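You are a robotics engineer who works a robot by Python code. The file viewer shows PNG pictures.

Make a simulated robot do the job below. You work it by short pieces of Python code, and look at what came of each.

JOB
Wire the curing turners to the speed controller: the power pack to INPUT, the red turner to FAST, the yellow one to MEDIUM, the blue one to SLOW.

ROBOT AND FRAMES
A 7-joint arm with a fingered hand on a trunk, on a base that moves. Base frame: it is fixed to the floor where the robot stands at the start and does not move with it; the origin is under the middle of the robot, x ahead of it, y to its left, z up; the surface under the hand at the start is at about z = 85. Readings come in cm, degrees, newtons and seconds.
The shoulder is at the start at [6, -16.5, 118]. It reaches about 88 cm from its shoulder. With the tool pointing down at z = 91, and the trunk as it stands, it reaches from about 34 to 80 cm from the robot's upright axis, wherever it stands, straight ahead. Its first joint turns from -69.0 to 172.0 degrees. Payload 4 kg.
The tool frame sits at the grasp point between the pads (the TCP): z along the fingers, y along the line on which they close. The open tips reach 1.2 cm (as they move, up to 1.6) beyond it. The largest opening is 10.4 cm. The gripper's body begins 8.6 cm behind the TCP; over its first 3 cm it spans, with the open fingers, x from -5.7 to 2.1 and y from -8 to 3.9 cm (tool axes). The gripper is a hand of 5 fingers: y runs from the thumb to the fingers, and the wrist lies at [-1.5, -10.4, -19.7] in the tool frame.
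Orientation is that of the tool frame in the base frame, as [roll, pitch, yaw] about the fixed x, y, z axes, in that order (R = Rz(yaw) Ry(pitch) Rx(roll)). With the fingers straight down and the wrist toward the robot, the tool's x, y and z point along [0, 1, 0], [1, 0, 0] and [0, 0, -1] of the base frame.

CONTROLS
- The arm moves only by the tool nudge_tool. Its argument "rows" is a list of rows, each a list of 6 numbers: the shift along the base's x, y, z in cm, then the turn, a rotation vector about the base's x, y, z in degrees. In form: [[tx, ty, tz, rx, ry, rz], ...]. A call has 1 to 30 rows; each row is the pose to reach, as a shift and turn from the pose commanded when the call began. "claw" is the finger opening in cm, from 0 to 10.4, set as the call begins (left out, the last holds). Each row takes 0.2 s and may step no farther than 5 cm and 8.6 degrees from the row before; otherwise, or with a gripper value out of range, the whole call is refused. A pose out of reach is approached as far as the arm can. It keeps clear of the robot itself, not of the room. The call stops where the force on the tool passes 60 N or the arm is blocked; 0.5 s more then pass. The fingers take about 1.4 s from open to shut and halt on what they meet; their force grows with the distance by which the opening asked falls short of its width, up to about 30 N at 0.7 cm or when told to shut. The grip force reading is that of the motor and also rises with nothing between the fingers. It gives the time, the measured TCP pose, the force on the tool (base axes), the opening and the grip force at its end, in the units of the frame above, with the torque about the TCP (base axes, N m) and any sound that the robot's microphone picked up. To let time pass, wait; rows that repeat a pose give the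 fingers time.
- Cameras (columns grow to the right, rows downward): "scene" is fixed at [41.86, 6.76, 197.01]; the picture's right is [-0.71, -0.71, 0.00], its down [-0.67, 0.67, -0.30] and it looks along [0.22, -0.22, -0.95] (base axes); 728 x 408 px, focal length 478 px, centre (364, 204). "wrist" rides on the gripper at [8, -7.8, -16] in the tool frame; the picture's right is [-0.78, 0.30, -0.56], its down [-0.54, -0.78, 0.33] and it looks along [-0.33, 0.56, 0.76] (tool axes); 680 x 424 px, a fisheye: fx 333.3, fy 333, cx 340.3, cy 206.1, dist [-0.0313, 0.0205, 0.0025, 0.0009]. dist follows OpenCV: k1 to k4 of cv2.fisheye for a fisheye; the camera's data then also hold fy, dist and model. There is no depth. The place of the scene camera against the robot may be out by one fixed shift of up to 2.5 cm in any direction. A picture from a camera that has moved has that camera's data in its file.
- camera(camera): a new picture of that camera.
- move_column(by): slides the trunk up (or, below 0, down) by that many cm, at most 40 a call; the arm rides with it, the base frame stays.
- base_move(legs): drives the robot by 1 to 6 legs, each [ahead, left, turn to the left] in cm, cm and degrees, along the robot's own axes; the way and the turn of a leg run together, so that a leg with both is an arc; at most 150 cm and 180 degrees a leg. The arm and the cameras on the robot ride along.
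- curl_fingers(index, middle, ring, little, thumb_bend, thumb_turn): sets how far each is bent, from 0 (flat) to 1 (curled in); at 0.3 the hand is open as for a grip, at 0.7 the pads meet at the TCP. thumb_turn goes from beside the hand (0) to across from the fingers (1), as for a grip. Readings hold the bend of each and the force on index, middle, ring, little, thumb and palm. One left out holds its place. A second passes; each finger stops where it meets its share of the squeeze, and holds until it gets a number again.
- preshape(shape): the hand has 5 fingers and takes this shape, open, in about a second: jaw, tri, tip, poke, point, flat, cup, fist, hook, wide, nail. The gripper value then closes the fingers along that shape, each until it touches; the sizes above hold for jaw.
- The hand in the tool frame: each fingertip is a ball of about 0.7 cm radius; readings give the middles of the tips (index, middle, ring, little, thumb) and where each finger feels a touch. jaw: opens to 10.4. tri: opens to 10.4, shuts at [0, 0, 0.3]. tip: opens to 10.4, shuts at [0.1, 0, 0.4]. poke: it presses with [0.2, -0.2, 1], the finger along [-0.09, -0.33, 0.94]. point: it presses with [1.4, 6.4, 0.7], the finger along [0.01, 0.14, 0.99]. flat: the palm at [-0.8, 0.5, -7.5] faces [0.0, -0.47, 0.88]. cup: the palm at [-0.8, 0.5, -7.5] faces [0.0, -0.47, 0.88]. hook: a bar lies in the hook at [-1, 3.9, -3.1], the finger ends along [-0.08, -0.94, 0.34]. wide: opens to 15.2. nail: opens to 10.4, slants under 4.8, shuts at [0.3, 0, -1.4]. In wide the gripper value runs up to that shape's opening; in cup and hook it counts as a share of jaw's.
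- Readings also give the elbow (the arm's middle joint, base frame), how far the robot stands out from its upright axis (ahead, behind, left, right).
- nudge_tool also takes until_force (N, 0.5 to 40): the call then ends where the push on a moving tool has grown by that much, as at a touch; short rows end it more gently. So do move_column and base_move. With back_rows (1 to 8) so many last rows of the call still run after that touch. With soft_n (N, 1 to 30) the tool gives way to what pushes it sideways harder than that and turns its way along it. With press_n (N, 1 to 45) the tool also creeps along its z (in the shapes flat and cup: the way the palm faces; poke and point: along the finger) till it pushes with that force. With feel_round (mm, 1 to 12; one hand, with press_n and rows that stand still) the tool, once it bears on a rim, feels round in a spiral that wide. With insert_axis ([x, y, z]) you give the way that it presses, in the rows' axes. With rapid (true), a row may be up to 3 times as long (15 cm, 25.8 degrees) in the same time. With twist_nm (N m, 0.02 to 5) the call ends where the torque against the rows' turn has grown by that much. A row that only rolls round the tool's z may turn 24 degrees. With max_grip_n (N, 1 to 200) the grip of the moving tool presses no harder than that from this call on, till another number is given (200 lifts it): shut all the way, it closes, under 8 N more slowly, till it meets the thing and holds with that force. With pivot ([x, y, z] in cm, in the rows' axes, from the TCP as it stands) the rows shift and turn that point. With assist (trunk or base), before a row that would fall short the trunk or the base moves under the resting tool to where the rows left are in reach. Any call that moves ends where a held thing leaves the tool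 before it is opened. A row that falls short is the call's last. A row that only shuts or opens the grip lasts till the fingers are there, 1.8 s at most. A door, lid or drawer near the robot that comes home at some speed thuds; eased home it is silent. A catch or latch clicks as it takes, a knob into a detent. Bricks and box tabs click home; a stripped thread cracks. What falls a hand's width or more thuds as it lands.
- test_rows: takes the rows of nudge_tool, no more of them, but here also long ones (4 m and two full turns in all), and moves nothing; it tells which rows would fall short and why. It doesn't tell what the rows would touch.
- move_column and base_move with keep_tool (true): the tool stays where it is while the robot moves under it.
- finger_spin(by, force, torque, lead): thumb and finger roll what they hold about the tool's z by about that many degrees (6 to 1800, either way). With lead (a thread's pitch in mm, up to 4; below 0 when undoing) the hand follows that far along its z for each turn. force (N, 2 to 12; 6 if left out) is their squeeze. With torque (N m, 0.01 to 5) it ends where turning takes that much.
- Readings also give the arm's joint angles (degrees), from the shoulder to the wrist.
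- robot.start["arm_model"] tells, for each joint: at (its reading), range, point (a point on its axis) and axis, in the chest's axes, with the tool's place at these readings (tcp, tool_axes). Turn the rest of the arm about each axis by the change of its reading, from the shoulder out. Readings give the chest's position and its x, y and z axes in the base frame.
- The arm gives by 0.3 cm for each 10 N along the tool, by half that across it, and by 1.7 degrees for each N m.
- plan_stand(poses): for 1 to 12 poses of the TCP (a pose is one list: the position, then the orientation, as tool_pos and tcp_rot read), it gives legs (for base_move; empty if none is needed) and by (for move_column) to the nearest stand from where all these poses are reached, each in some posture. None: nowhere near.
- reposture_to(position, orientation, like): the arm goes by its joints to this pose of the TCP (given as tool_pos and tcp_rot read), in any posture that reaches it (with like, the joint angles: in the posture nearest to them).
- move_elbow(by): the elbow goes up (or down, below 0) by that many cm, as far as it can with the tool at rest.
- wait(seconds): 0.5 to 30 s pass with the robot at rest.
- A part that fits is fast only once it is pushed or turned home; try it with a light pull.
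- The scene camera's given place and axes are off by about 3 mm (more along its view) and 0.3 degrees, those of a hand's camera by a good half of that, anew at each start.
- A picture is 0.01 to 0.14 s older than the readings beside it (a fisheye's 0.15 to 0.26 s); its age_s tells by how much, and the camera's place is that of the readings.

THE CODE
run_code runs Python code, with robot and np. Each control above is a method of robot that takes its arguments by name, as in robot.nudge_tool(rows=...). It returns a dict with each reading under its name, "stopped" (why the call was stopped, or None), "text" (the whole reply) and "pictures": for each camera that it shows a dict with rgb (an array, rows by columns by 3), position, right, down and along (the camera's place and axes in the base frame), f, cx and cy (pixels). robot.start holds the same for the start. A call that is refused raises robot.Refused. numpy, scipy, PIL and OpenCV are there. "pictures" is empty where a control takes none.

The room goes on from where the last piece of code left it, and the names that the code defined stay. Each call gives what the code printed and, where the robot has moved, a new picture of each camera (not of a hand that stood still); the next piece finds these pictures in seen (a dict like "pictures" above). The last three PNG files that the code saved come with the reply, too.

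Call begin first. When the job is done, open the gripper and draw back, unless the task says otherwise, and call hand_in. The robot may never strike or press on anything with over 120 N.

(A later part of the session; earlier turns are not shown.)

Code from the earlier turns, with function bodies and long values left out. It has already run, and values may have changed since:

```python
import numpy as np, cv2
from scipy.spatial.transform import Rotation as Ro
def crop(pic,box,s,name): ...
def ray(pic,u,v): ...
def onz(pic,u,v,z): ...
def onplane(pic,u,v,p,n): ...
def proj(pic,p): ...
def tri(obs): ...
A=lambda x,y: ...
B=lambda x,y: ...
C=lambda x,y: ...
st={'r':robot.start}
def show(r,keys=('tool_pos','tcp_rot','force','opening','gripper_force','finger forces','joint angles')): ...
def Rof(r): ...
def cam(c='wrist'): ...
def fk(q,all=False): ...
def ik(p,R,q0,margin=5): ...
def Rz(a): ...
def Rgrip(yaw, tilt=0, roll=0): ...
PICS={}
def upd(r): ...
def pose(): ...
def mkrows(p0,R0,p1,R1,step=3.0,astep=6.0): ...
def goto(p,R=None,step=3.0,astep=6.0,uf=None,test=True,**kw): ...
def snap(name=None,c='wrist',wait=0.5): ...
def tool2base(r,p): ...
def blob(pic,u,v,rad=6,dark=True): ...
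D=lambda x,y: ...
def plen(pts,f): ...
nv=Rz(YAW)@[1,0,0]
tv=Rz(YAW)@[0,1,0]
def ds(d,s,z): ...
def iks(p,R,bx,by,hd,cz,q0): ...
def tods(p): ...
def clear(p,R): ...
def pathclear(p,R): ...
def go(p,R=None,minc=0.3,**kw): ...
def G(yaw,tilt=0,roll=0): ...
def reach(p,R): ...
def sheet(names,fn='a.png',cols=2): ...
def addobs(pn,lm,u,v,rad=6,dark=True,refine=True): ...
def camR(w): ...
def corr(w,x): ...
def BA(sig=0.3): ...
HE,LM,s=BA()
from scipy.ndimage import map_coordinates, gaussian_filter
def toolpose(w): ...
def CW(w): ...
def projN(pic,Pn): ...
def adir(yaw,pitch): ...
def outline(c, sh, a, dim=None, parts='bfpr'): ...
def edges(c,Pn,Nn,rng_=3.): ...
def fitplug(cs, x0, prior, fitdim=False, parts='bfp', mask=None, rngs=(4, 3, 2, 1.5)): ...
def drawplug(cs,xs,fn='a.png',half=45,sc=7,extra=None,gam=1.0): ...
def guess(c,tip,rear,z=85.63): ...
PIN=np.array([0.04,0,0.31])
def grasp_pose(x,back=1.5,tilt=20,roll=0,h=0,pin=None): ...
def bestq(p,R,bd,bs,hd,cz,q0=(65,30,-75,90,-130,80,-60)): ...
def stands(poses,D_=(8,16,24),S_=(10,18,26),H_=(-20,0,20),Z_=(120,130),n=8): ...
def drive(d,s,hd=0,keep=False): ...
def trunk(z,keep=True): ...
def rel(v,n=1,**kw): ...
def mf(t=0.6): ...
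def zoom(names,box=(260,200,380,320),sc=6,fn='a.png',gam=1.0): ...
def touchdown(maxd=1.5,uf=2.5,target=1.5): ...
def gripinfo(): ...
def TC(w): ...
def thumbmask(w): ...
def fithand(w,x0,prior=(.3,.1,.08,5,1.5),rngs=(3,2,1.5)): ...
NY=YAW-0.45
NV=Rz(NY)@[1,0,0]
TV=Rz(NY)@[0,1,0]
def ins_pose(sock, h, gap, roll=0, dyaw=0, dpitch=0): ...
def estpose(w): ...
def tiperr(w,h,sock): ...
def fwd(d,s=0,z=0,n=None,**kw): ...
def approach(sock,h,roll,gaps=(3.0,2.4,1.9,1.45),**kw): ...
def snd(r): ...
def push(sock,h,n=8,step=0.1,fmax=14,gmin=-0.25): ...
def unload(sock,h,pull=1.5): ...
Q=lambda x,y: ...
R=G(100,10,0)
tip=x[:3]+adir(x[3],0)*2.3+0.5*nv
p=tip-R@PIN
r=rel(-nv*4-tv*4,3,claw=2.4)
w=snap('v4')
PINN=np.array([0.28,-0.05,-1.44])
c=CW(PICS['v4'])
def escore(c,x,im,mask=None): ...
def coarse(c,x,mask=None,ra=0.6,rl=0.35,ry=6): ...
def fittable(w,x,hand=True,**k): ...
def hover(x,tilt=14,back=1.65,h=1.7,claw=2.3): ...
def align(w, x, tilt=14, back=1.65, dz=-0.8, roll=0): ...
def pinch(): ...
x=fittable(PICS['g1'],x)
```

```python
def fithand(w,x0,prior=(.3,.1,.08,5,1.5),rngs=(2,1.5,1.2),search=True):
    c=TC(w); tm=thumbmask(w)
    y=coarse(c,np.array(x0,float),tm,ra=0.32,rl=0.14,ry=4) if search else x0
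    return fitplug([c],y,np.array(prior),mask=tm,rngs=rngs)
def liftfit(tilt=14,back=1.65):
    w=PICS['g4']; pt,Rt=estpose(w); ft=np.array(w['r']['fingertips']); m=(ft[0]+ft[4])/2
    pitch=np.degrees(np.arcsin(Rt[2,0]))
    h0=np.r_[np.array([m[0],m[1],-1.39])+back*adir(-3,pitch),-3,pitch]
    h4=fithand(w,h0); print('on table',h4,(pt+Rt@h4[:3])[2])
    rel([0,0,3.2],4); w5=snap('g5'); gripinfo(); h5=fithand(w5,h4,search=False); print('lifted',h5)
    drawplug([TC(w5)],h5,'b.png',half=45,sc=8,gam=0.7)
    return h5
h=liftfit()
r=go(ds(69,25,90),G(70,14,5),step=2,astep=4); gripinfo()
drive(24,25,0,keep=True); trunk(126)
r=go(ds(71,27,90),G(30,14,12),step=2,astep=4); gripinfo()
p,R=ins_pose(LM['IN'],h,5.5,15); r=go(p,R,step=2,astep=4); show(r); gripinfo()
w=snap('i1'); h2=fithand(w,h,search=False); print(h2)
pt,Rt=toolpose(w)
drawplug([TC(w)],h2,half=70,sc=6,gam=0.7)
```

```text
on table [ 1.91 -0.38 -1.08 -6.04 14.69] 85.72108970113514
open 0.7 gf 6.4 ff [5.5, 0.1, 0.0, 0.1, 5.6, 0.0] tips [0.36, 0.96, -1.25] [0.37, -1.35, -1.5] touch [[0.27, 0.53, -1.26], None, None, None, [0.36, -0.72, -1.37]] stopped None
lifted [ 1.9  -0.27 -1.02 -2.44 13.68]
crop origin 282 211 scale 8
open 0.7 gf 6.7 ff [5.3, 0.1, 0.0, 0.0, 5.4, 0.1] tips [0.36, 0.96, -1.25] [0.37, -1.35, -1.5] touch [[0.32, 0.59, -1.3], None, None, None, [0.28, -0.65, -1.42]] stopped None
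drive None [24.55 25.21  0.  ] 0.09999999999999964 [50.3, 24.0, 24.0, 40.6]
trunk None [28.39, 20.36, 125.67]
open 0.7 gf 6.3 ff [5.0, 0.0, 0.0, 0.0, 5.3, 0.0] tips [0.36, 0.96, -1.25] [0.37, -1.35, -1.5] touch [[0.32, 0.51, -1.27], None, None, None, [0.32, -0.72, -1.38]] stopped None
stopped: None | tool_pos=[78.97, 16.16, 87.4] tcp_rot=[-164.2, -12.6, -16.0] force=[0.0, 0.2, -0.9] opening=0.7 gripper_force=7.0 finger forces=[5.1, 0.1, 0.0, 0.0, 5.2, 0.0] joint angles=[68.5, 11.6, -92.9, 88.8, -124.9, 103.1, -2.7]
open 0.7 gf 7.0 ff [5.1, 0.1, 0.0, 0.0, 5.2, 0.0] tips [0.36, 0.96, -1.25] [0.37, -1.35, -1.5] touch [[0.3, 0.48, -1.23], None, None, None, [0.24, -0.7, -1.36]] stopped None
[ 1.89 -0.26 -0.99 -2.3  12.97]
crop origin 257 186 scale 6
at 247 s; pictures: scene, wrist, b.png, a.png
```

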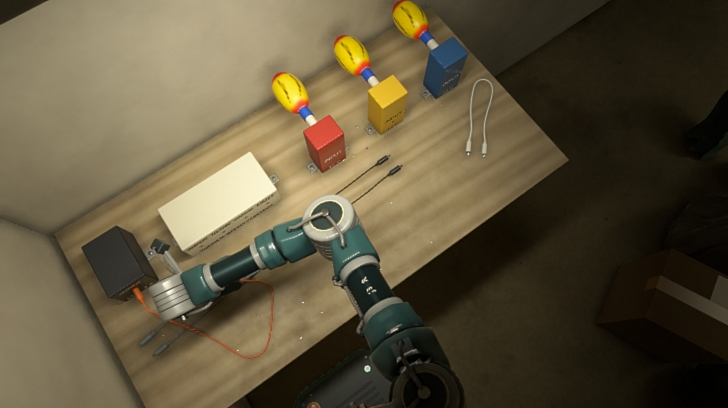

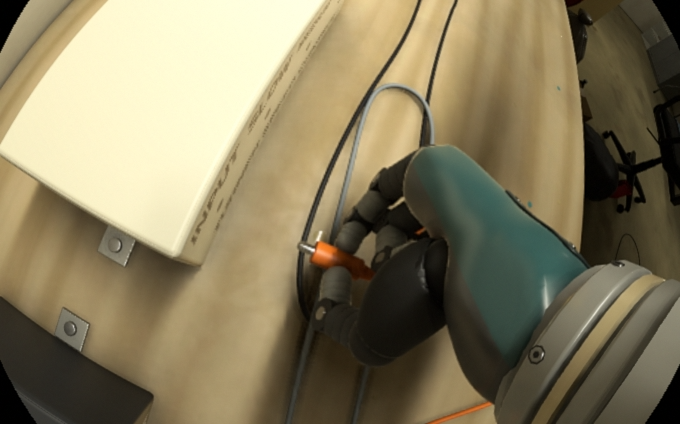

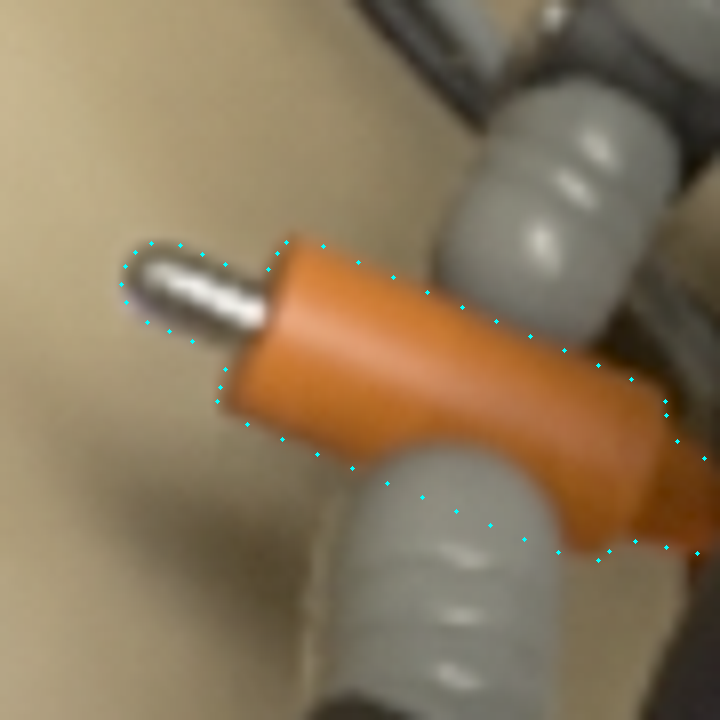

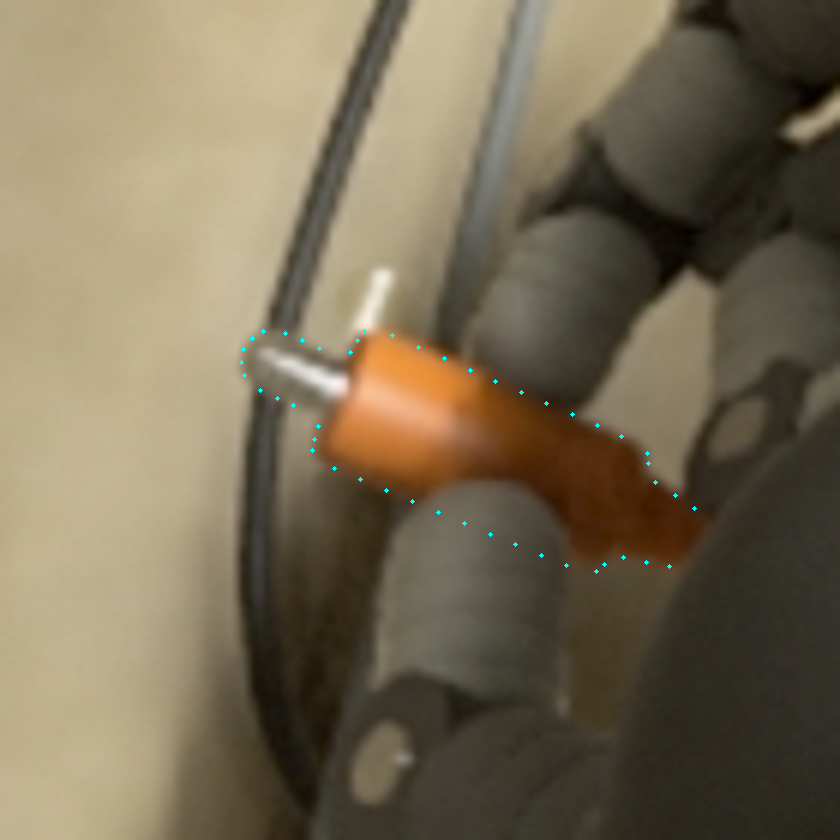

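```python
def enter(sock,h):
    r=fwd(1.1,n=11,until_force=3); f=mf(); w=snap('i2',wait=0); e=tiperr(w,h,sock); print('contact F',tods(f),e,r['stopped'] is not None); gripinfo()
    zoom(['ap','i2'],box=(260,200,380,320),gam=0.7); return e
w=approach(LM['IN'],h,15)
e=enter(LM['IN'],h)
```

```text
err [-0.17  0.12  0.05 -0.07  0.18]
  err [-0.18  0.03  0.22 -0.01  0.16]
  err [-0.13  0.07  0.15 -0.05  0.19]
  err [-0.1   0.05  0.1  -0.06  0.18]
mean [-0.15  0.07  0.13 -0.05  0.18]
contact F [-0.74 -0.92  0.02] [ 0.72  0.01  0.09 -0.03  0.18] True
open 0.61 gf 5.6 ff [6.6, 0.1, 0.0, 0.0, 6.0, 0.0] tips [0.25, 1.01, -1.31] [0.15, -1.3, -1.47] touch [[0.3, 0.47, -1.14], None, None, None, [0.18, -0.78, -1.36]] stopped None
at 256 s; pictures: scene, wrist, a.png
```

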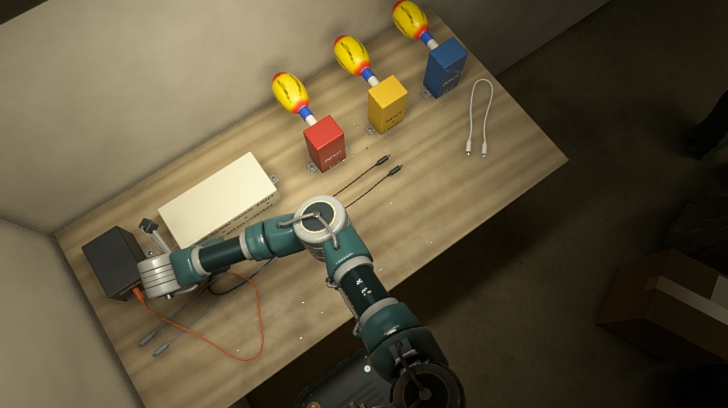

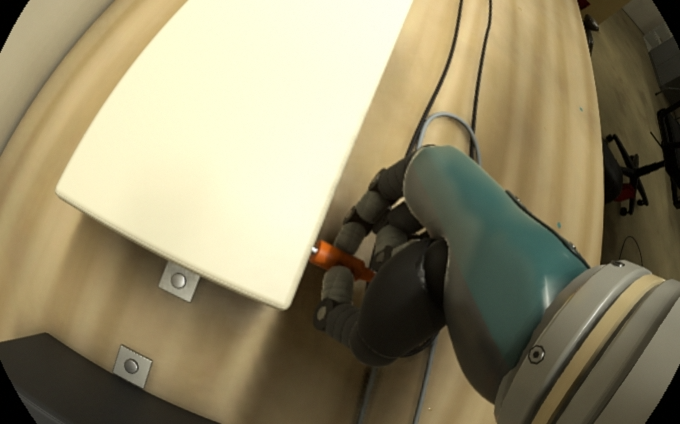

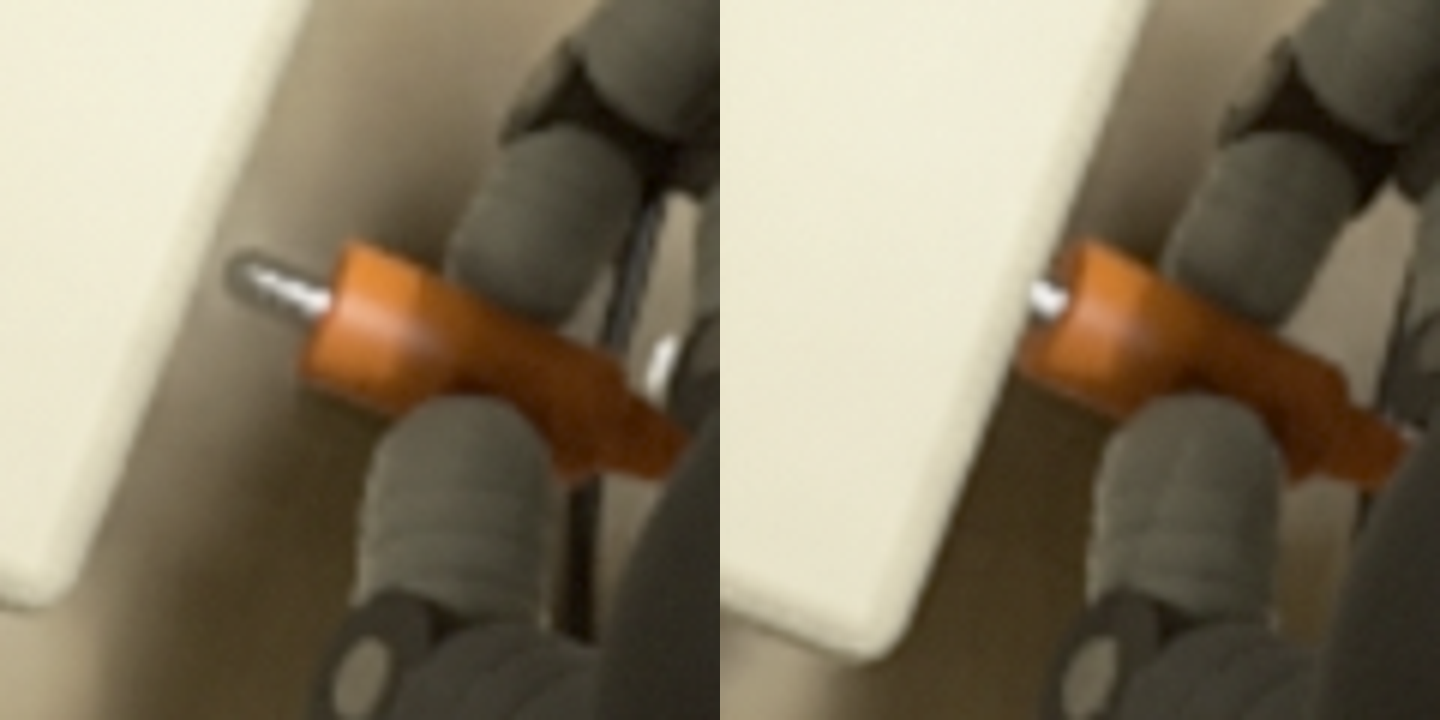

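```python
def push(sock,h,n=20,step=0.12,fmax=17,gmin=-0.3,k=0.03):
    f=mf(); snapped=False; firm=False
    for i in range(n):
        kw={}
        if not firm and -f@NV>5: kw=dict(claw=0,max_grip_n=20); firm=True
        ls=np.clip(k*(f@TV),-.06,.06); lz=np.clip(k*f[2],-.06,.06)
        r=fwd(step,ls,lz,**kw); s1_=snd(r); f=mf(); s1_+=snd(st['r']); w=snap('pu',wait=0); e=tiperr(w,h,sock)
        print('F',tods(f),'err',e[:3],'gf',st['r']['gripper_force'],st['r']['finger forces'],s1_,r['stopped'])
        if s1_: snapped=True
        if -f@NV>fmax or e[0]<gmin or r['stopped'] or (snapped and -f@NV>13): break
    return snapped
ok=push(LM['IN'],h)
zoom(['i2','pu'],box=(260,200,380,320),gam=0.7)
```

```text
F [-3.57 -0.99 -0.41] err [ 0.66 -0.01  0.03] gf 14.0 [12.3, 0.0, 0.1, 0.1, 11.4, 0.0] [] None
F [-5.22 -0.99 -0.72] err [0.57 0.03 0.02] gf 13.9 [12.5, 0.0, 0.2, 0.0, 11.5, 0.1] [] None
F [-5.69 -0.17  0.52] err [ 0.51 -0.   -0.01] gf 19.5 [18.1, 0.0, 0.0, 0.1, 18.3, 0.0] [] None
F [-8.8  -0.97  0.11] err [ 0.51  0.12 -0.07] gf 19.8 [19.2, 0.0, 0.1, 0.0, 18.2, 0.1] [] None
F [-9.76 -1.3   0.8 ] err [ 0.48  0.14 -0.11] gf 20.4 [19.7, 0.0, 0.0, 0.1, 18.2, 0.0] [] None
F [-12.25  -0.16   0.11] err [ 0.32  0.06 -0.13] gf 20.1 [19.4, 0.0, 0.0, 0.0, 18.7, 0.0] [] None
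F [-13.77   0.05  -0.18] err [ 0.31  0.05 -0.11] gf 20.5 [18.8, 0.0, 0.1, 0.0, 18.4, 0.0] [] None
F [-15.64  -0.27   0.15] err [0.25 0.07 0.01] gf 20.0 [18.7, 0.0, 0.0, 0.0, 18.5, 0.0] [] None
F [-16.47  -0.35   0.47] err [ 0.27  0.04 -0.04] gf 19.8 [18.8, 0.0, 0.1, 0.0, 18.6, 0.1] [] None
F [-15.    -0.65   2.17] err [-0.06  0.05 -0.02] gf 20.1 [18.9, 0.0, 0.0, 0.1, 19.6, 0.1] [] None
F [-16.65  -0.86   0.04] err [-0.09  0.03 -0.  ] gf 20.3 [18.6, 0.0, 0.0, 0.0, 18.9, 0.0] [] None
F [-16.59   0.02   0.55] err [-0.2  -0.15  0.  ] gf 19.7 [18.1, 0.0, 0.0, 0.0, 18.9, 0.0] [] None
F [-17.16  -1.33  -0.17] err [-0.22 -0.08 -0.05] gf 20.0 [18.7, 0.1, 0.0, 0.1, 18.2, 0.0] [] None
at 270 s; pictures: scene, wrist, a.png
```

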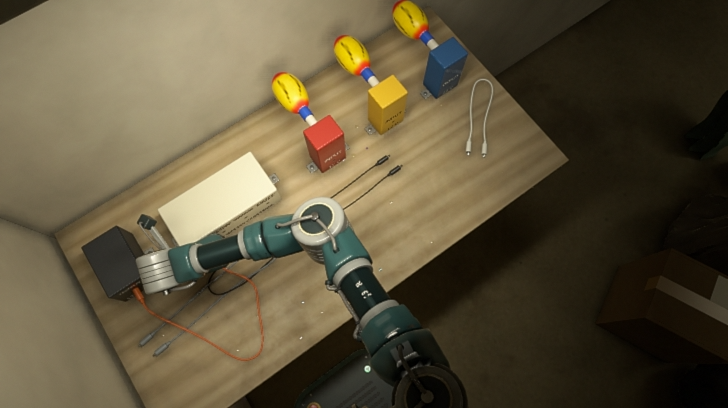

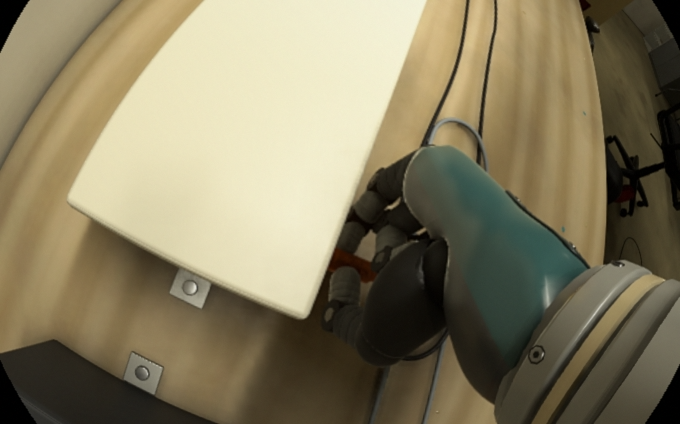

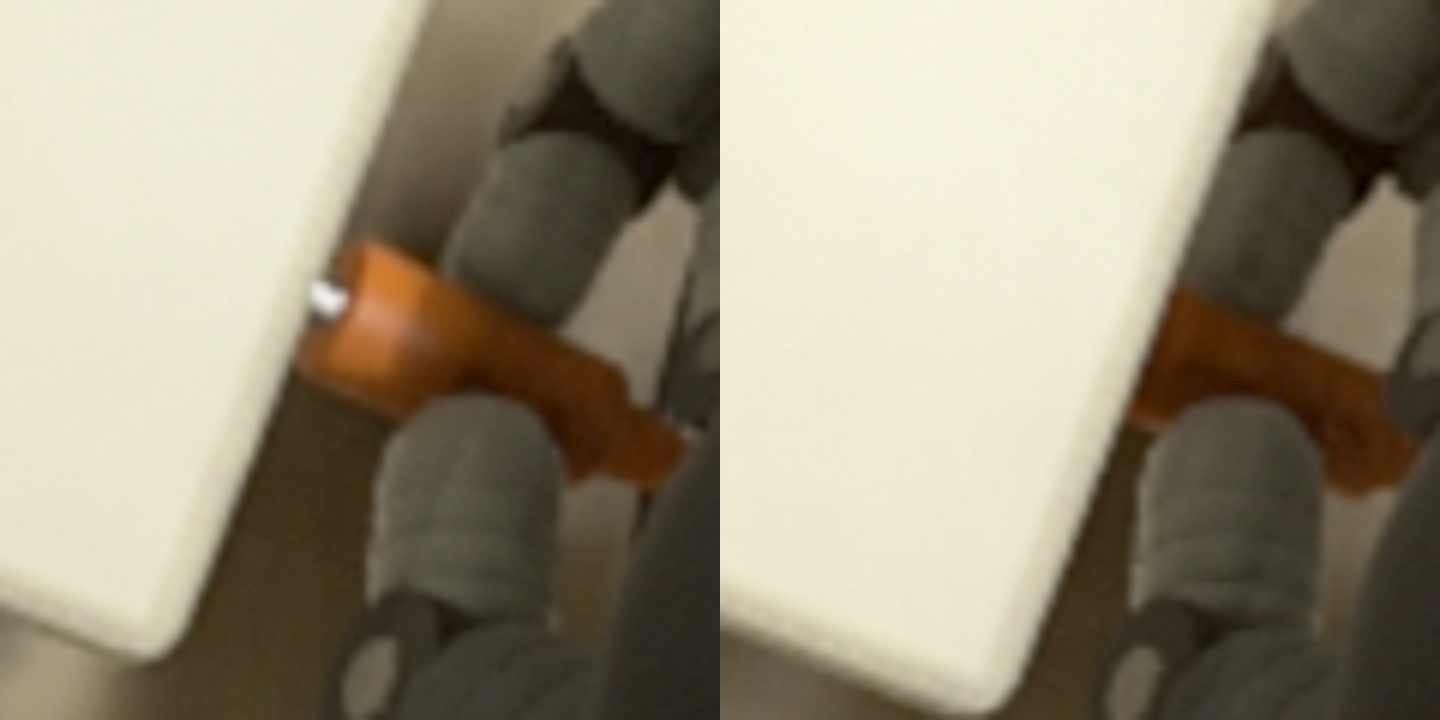

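```python
gripinfo(); print(st['r']['bend'],st['r']['ft_torque'])
unload(LM['IN'],h,pull=0); gripinfo(); print(st['r']['bend'],st['r']['ft_torque'])
zoom(['i2','pu'],box=(260,200,380,320),gam=0.6)
```

```text
open 0.58 gf 20.0 ff [18.7, 0.1, 0.0, 0.1, 18.2, 0.0] tips [0.38, 0.93, -1.27] [-0.22, -1.08, -1.55] touch [[0.26, 0.51, -1.27], None, None, None, [-0.11, -0.56, -1.36]] stopped None
[0.75, 1.0, 1.0, 1.0, 0.5, 1.0] [0.0, -0.26, -0.11]
unloaded F [0.37 1.99 1.17] [ 0.11 -0.03  0.08]
open 0.49 gf 20.2 ff [18.6, 0.0, 0.0, 0.1, 21.2, 0.0] tips [0.38, 0.93, -1.27] [0.02, -1.18, -1.6] touch [[0.39, 0.47, -1.4], None, None, None, [0.23, -0.73, -1.38]] stopped None
[0.75, 1.0, 1.0, 1.0, 0.5, 1.0] [-0.02, 0.06, 0.04]
at 275 s; pictures: scene, wrist, a.png
```

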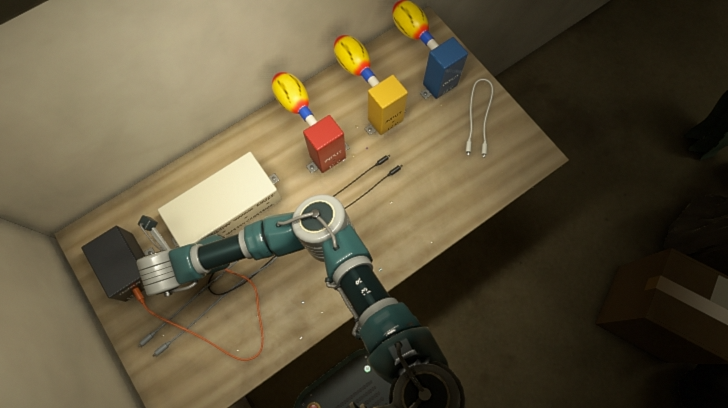

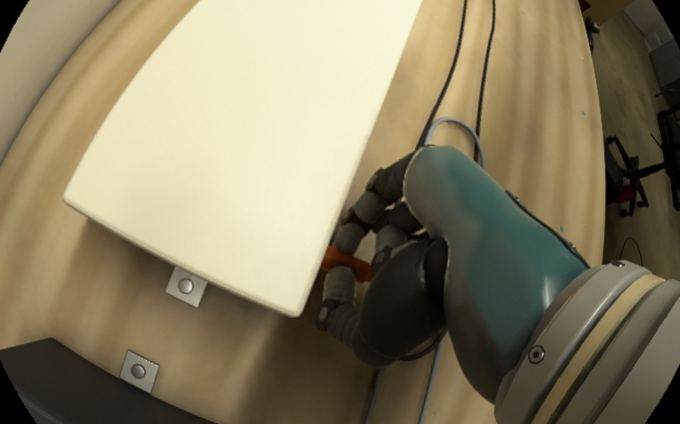

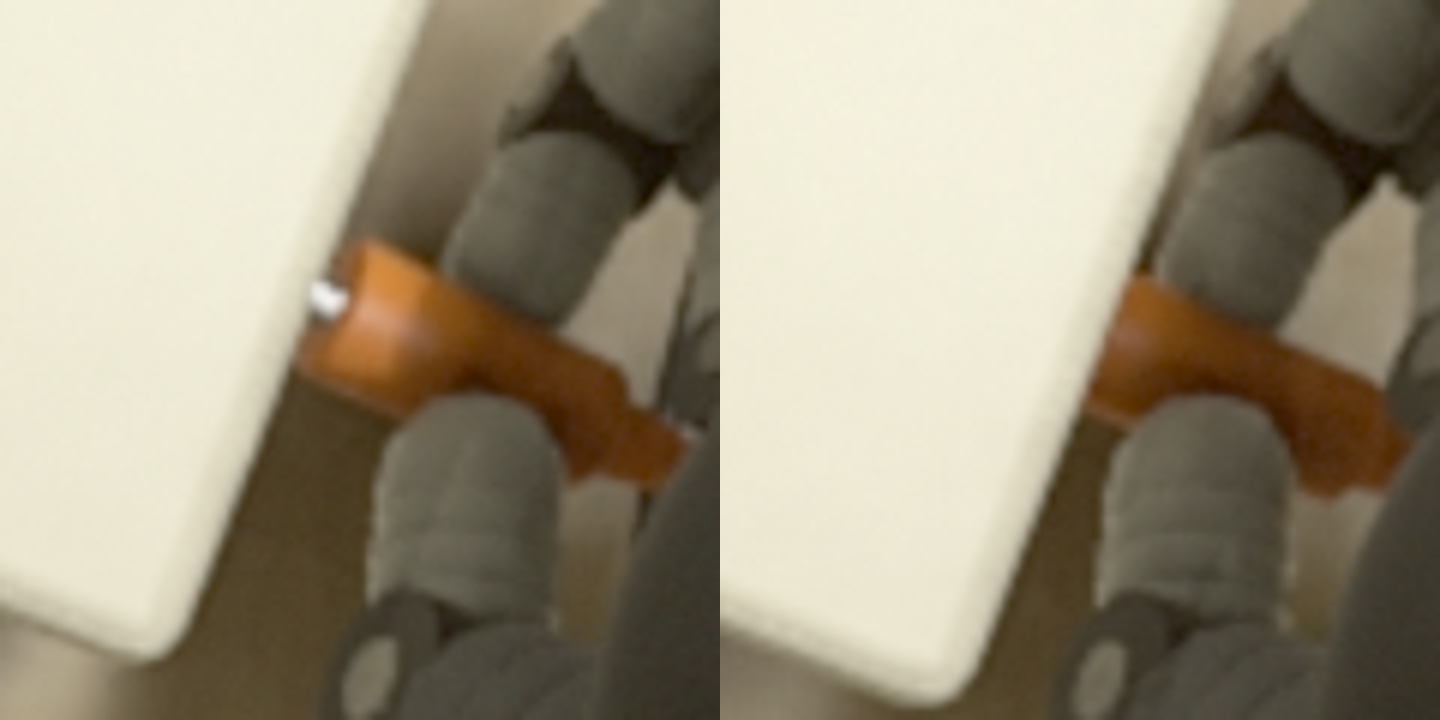

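```python
fwd(0,0.07,0.03)
unload(LM['IN'],h,pull=2.0); gripinfo()
PICS['pu2']=PICS['pu']
zoom(['i2','pu'],box=(260,200,380,320),gam=0.6)
```

```text
unloaded F [ 2.03 -0.04  1.02] [ 0.15 -0.04  0.16]
open 0.52 gf 18.2 ff [12.5, 0.0, 0.0, 0.0, 13.0, 0.1] tips [0.3, 0.95, -1.3] [0.07, -1.31, -1.64] touch [[0.32, 0.49, -1.18], None, None, None, [0.2, -0.77, -1.34]] stopped None
at 277 s; pictures: scene, wrist, a.png
```

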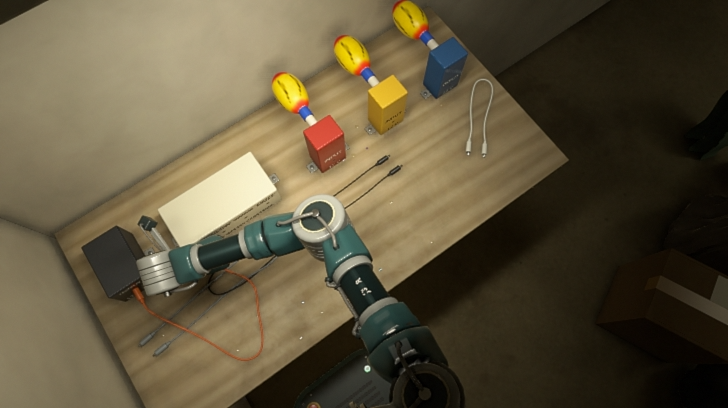

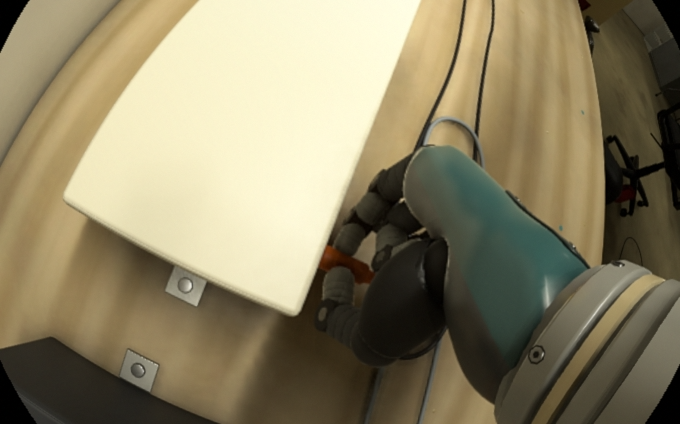

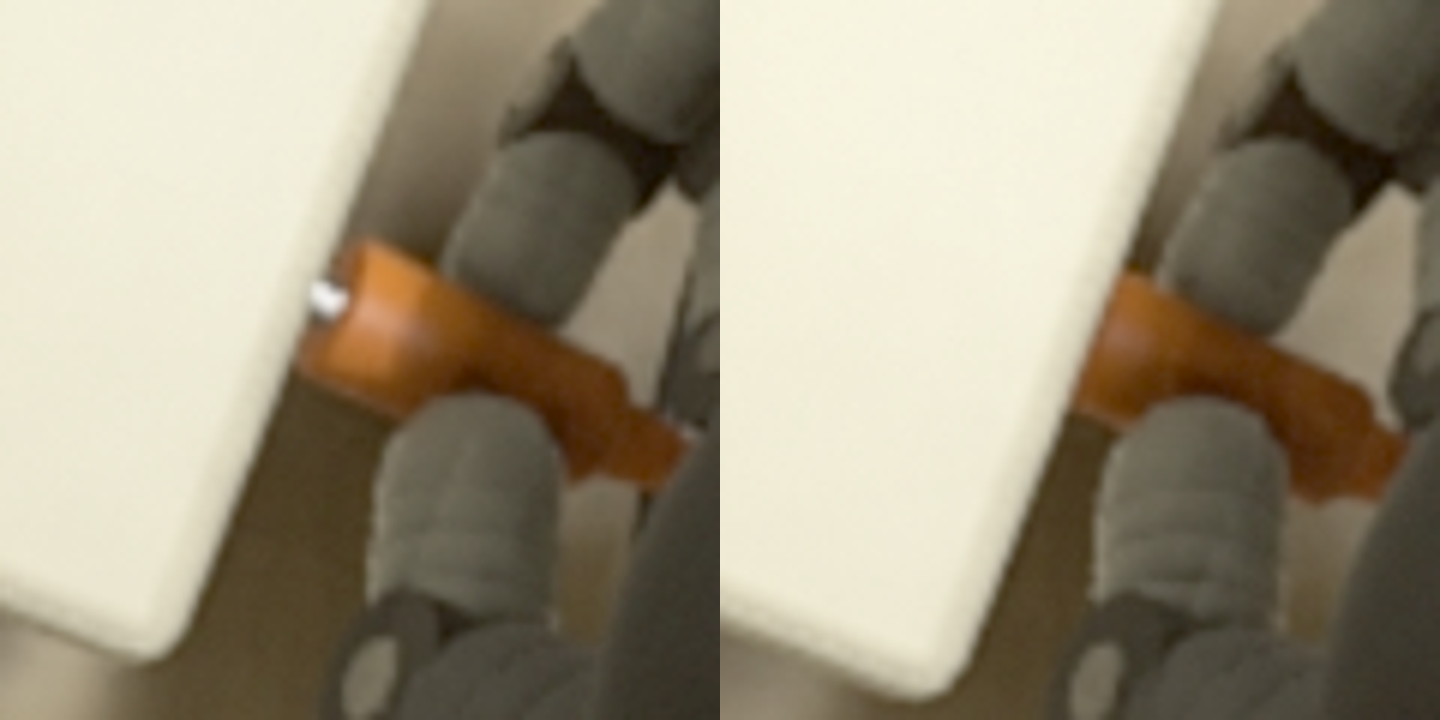

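```python
def letgo():
    r=rel([0,0,0],4,claw=2.4); print(snd(r),r['force'])
    p0,R0=pose(); r=rel(-R0[:,2]*3-NV*1.0,4); r=fwd(-3,0,1)
fwd(0.08); letgo()
w=snap('v5')
r=go(ds(77,22,92),G(60,14,0)); w=snap('v6')
r=go(ds(77,26,92),G(30,30,0)); w=snap('v7')
cs=[CW(PICS[n]) for n in('v5','v6','v7')]
x=fitplug(cs,np.r_[LM['IN']-0.35*NV,NY,0],[.3,.3,.3,8,8],parts='bf',rngs=(4,3,2,1.5)); print('gap',-(x[:3]-LM['IN'])@NV,(x[:3]-LM['IN'])@TV,x[2]-LM['IN'][2],x[3]-NY,x[4])
drawplug(cs,x,gam=0.8)
```

```text
[] [-0.4, 0.3, 0.7]
gap 0.6197431992792586 -0.057801212289927205 0.10995022696371848 -0.5774505940131718 5.101273455378558
crop origin 202 201 scale 7
crop origin 168 178 scale 7
crop origin 219 217 scale 7
at 287 s; pictures: scene, wrist, a.png
```

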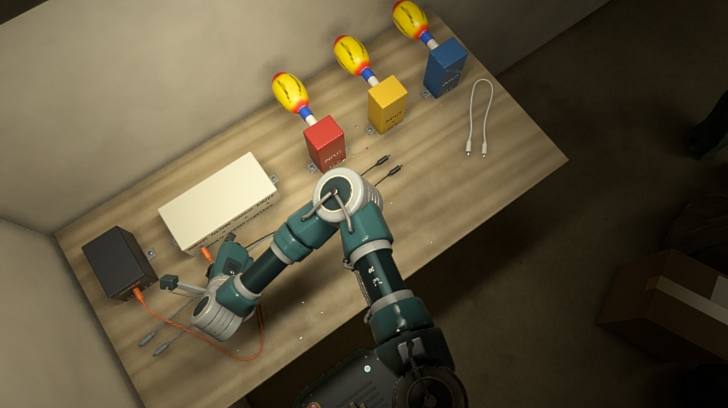

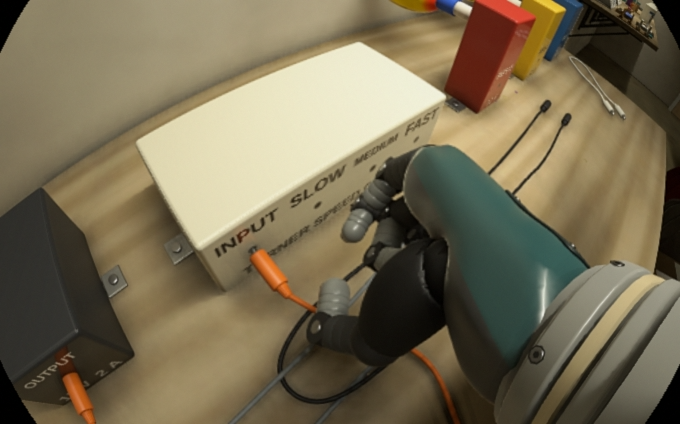

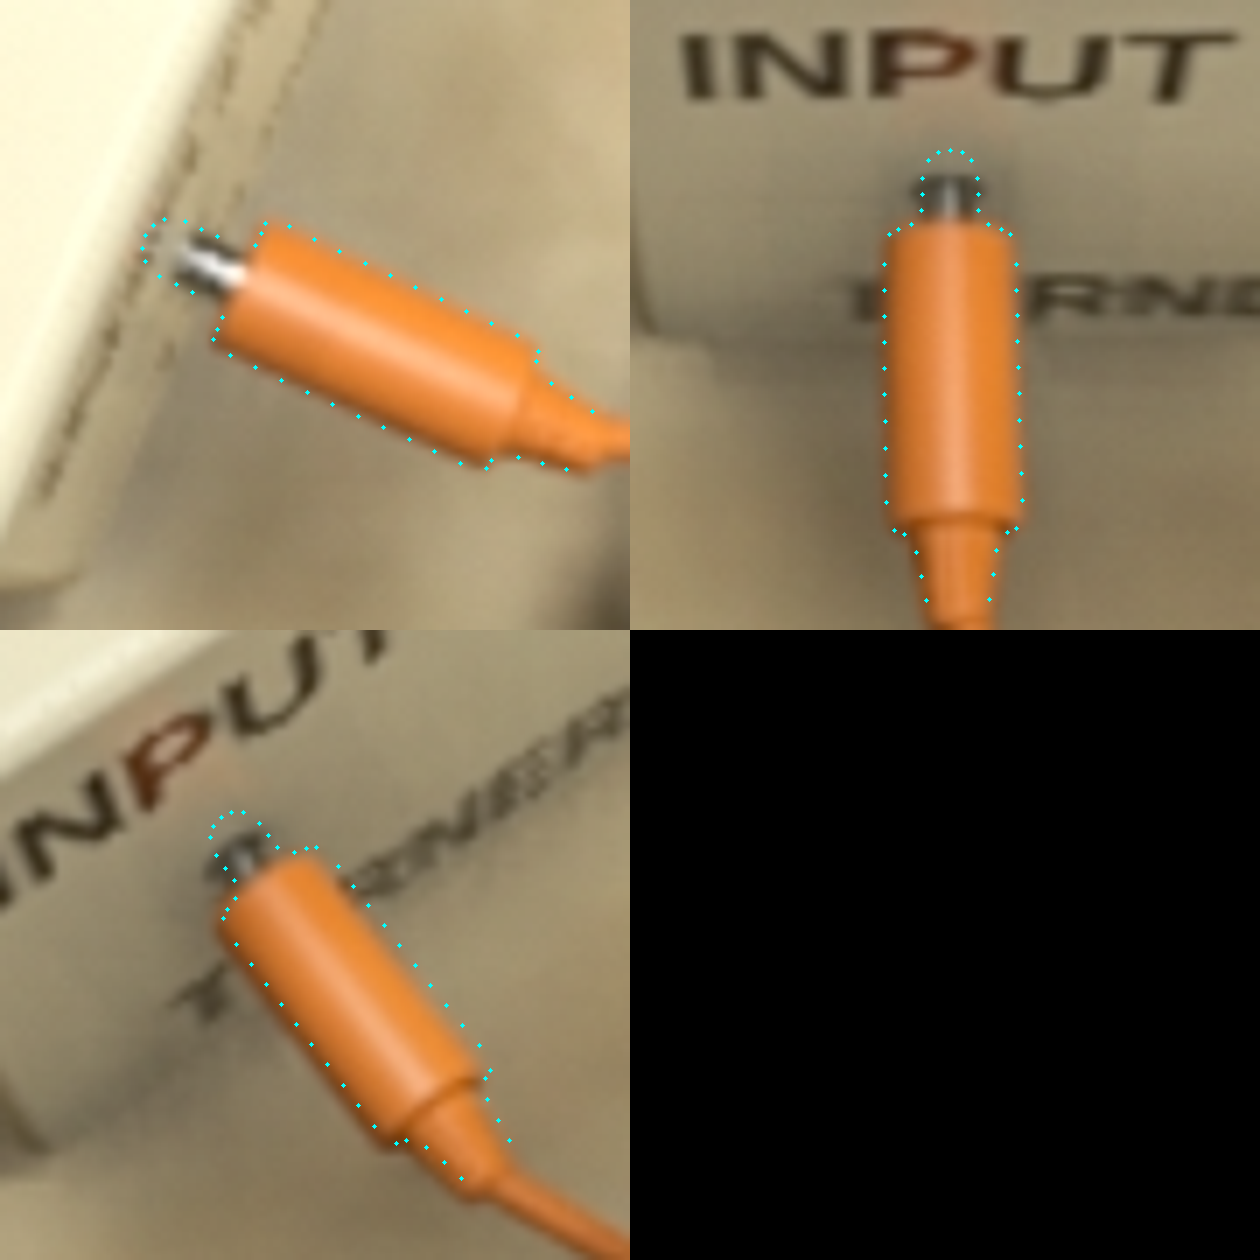

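```python
def hand_h(back,tilt): return np.r_[np.array([0.3,-0.15,-1.42])+back*adir(-2,tilt),-2,tilt]
def regrip(sock,gap,back=1.9,tilt=25,roll=10,grip=14):
    hh=hand_h(back,tilt); p,R=ins_pose(sock,hh,gap,roll)
    if st['r']['shape']!='nail': upd(robot.preshape(shape='nail'))
    up=-R[:,2]; up=up-(up@NV)*NV; up/=np.linalg.norm(up)
    go(p+up*3.5-NV*1,R,claw=2.4,minc=-0.5); goto(p+up*2,R,step=1); E=[]
    for k in range(3):
        rel(-up*2/3,2,until_force=4); w=snap('ap'); e=tiperr(w,hh,sock)[:3]; rem=up*(2-2*(k+1)/3)
        e=e-np.array([gap,rem@TV,rem[2]]); E.append(e); print(e,st['r']['finger forces'])
    m=np.mean(E,0); fwd(m[0],-m[1],-m[2]); w=snap('ap')
    drawplug([TC(w)],hh,'b.png',half=55,sc=7,gam=0.7)
    return hh
hh=regrip(LM['IN'],0.55)
```

```text
[-0.08  0.06  0.04] [0.0, 0.0, 0.0, 0.0, 0.0, 0.1]
[-0.12  0.09  0.06] [0.1, 0.0, 0.0, 0.0, 0.0, 0.0]
[-0.05  0.14 -0.01] [0.0, 0.1, 0.0, 0.0, 0.0, 0.0]
crop origin 267 200 scale 7
at 295 s; pictures: scene, wrist, b.png
```

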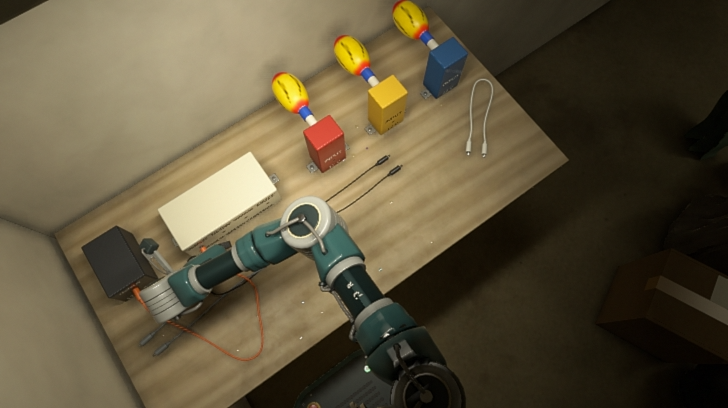

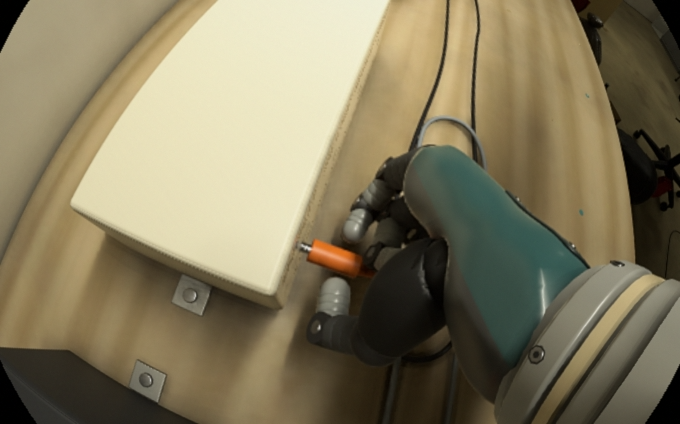

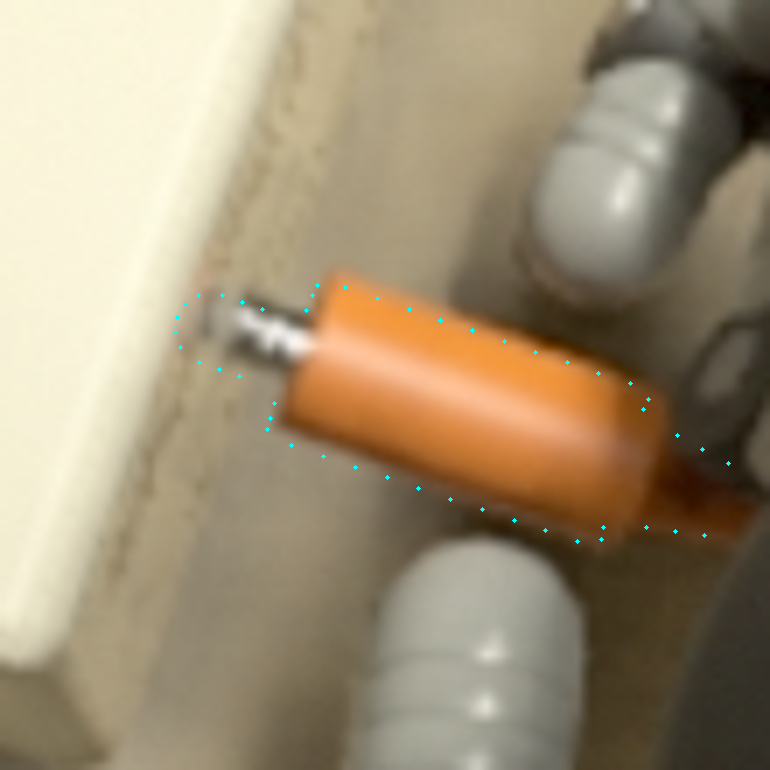

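```python
fwd(-0.12,-0.05,0)
r=rel([0,0,0],4,claw=0,max_grip_n=7); gripinfo(); f=mf(); print(tods(f))
fwd(0,np.clip(.03*f@TV,-.1,.1),np.clip(.03*f[2],-.1,.1))
r=rel([0,0,0],3,claw=0,max_grip_n=24); f=mf(); gripinfo(); print(tods(f)); snap('i2',wait=0)
def push(sock,h,n=20,step=0.15,fmax=17,gmin=-0.3,k=0.03,grip=24):
    f=mf(); snapped=False; firm=False
    for i in range(n):
        kw={}
        if not firm and -f@NV>4: kw=dict(claw=0,max_grip_n=grip); firm=True
        ls=np.clip(k*(f@TV),-.06,.06); lz=np.clip(k*f[2],-.06,.06)
        r=fwd(step,ls,lz,**kw); s1_=snd(r); f=mf(); s1_+=snd(st['r']); w=snap('pu',wait=0); e=tiperr(w,h,sock); ft=st['r']['fingertips']
        print('F',tods(f),'err',e[:3],'gf',st['r']['gripper_force'],st['r']['finger forces'][0:5:4],'tipx',ft[0][0],ft[4][0],s1_,r['stopped'])
        if s1_: snapped=True
        if -f@NV>fmax or e[0]<gmin or r['stopped'] or (snapped and -f@NV>13) or ft[4][0]<-0.25: break
    return snapped
ok=push(LM['IN'],hh,fmax=22)
zoom(['i2','pu'],box=(260,200,380,320),gam=0.7)
```

```text
open 0.68 gf 7.0 ff [6.0, 0.0, 0.0, 0.0, 6.0, 0.0] tips [0.29, 0.83, -1.4] [0.27, -1.3, -1.42] touch [[0.3, 0.5, -1.28], None, None, None, [0.23, -0.81, -1.36]] stopped None
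[-0.59 -0.02  0.26]
open 0.51 gf 24.0 ff [21.6, 0.0, 0.2, 0.0, 21.3, 0.0] tips [0.48, 0.88, -1.32] [0.28, -1.22, -1.5] touch [[0.3, 0.5, -1.18], None, None, None, [0.3, -0.82, -1.28]] stopped None
[-0.51  0.36  0.53]
F [-3.06  0.2   0.04] err [0.65 0.03 0.03] gf 24.2 [22.3, 21.0] tipx 0.48 0.28 [] None
F [-6.13 -0.64  0.98] err [ 0.65 -0.01 -0.03] gf 24.3 [22.8, 21.2] tipx 0.48 0.28 [] None
F [-9.13 -0.52  0.11] err [ 0.62  0.   -0.05] gf 24.1 [22.7, 21.8] tipx 0.48 0.28 [] None
F [-11.93  -0.87   0.03] err [ 0.63  0.04 -0.13] gf 23.7 [23.2, 21.8] tipx 0.48 0.28 [] None
F [-14.12  -0.85  -0.01] err [ 0.63 -0.08 -0.13] gf 23.8 [23.5, 22.2] tipx 0.48 0.28 [] None
F [-15.41  -0.03  -0.1 ] err [ 0.6  -0.09 -0.16] gf 24.0 [24.8, 23.3] tipx 0.46 0.28 [] None
F [-16.9   -0.91  -0.18] err [ 0.47 -0.1   0.  ] gf 24.2 [25.2, 23.7] tipx 0.46 0.28 [] None
F [-16.59  -0.24   1.25] err [ 0.18 -0.08  0.03] gf 24.5 [24.5, 23.7] tipx 0.32 0.05 [] None
F [-17.54  -0.91   0.32] err [ 0.17 -0.16  0.02] gf 24.3 [24.4, 23.7] tipx 0.32 -0.12 [] None
F [-18.65  -0.75   0.44] err [ 0.03 -0.11  0.05] gf 24.3 [24.6, 24.0] tipx 0.32 -0.17 [] None
F [-20.45  -1.14   0.36] err [-0.02 -0.1   0.05] gf 24.1 [24.6, 24.2] tipx 0.32 -0.17 [] None
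F [-21.66  -0.47   0.41] err [-0.07 -0.11  0.12] gf 24.3 [24.5, 24.8] tipx 0.32 -0.23 [] None
F [-21.9   -0.46   0.15] err [-0.22 -0.18  0.06] gf 23.6 [23.8, 25.3] tipx 0.32 -0.23 [] None
F [-22.6   -0.17   0.2 ] err [-0.36 -0.21  0.11] gf 23.8 [24.0, 25.3] tipx 0.32 -0.42 [] None
at 316 s; pictures: scene, wrist, a.png
```

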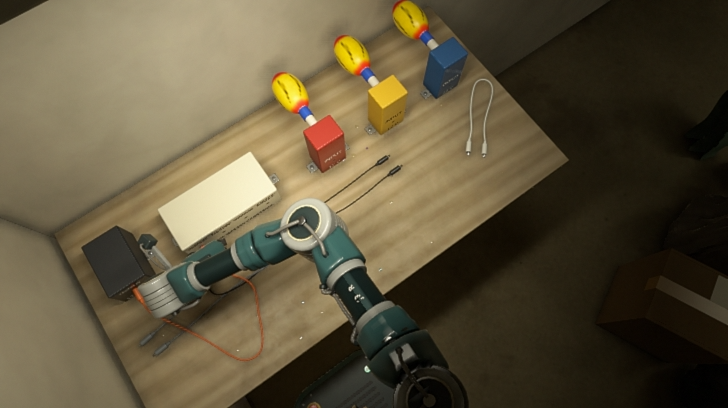

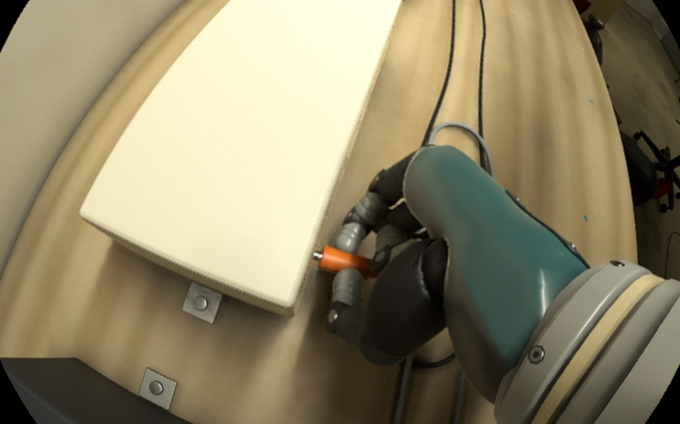

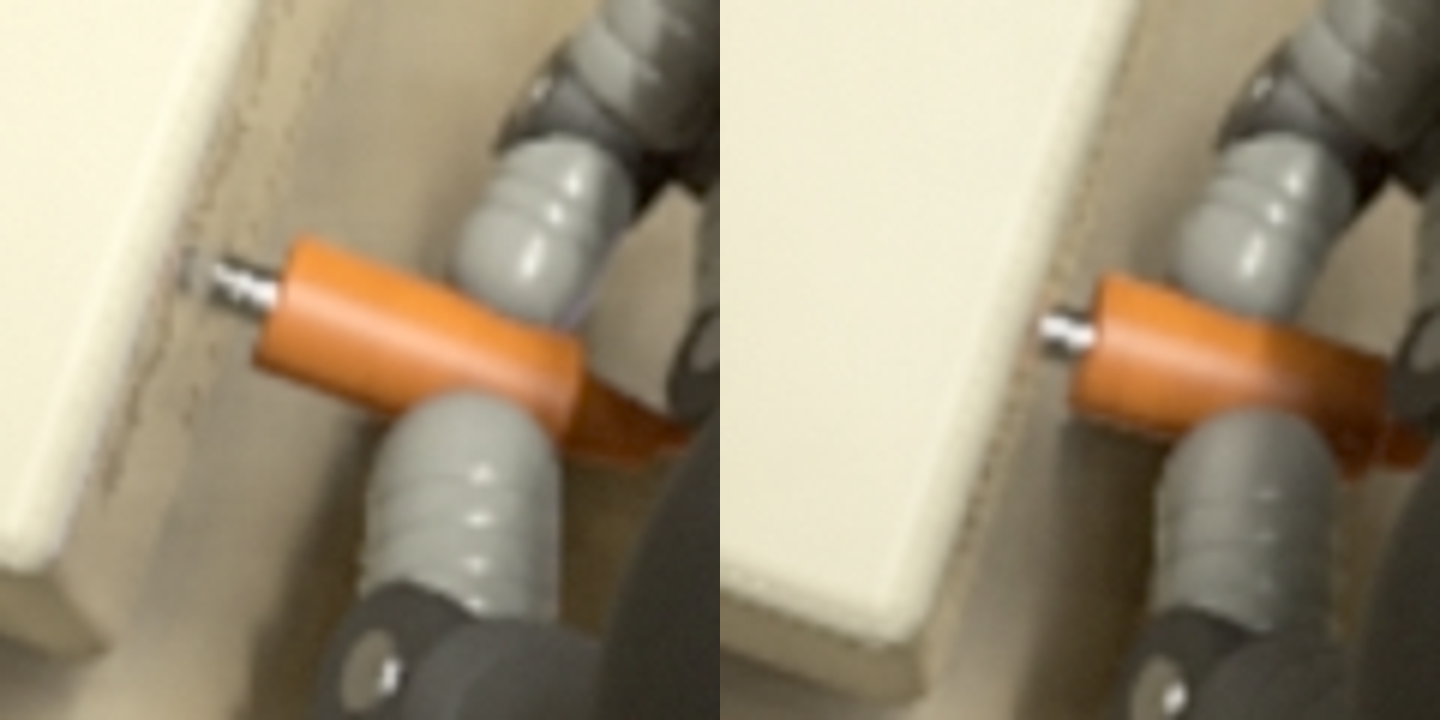

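```python
unload(LM['IN'],hh,pull=0); gripinfo()
r=rel([0,0,0],4,claw=2.2)
w=snap('ap'); e=tiperr(w,hh,LM['IN']); print(e)
fwd(e[0]-0.62,-e[1],-e[2])
w=snap('ap'); print(tiperr(w,hh,LM['IN']))
drawplug([TC(w)],hh,'b.png',half=55,sc=7,gam=0.7)
```

```text
unloaded F [2.16 1.37 1.16] [-0.11 -0.26  0.15]
open 0.41 gf 24.1 ff [23.1, 0.1, 0.0, 0.0, 24.8, 0.0] tips [0.43, 0.84, -1.32] [-0.25, -1.16, -1.56] touch [[0.27, 0.39, -1.18], None, None, None, [0.05, -0.86, -1.35]] stopped None
[ 0.06 -0.28  0.18 -0.4   0.32]
[ 0.54 -0.07 -0.06 -0.32  0.22]
crop origin 267 200 scale 7
at 324 s; pictures: scene, wrist, b.png
```

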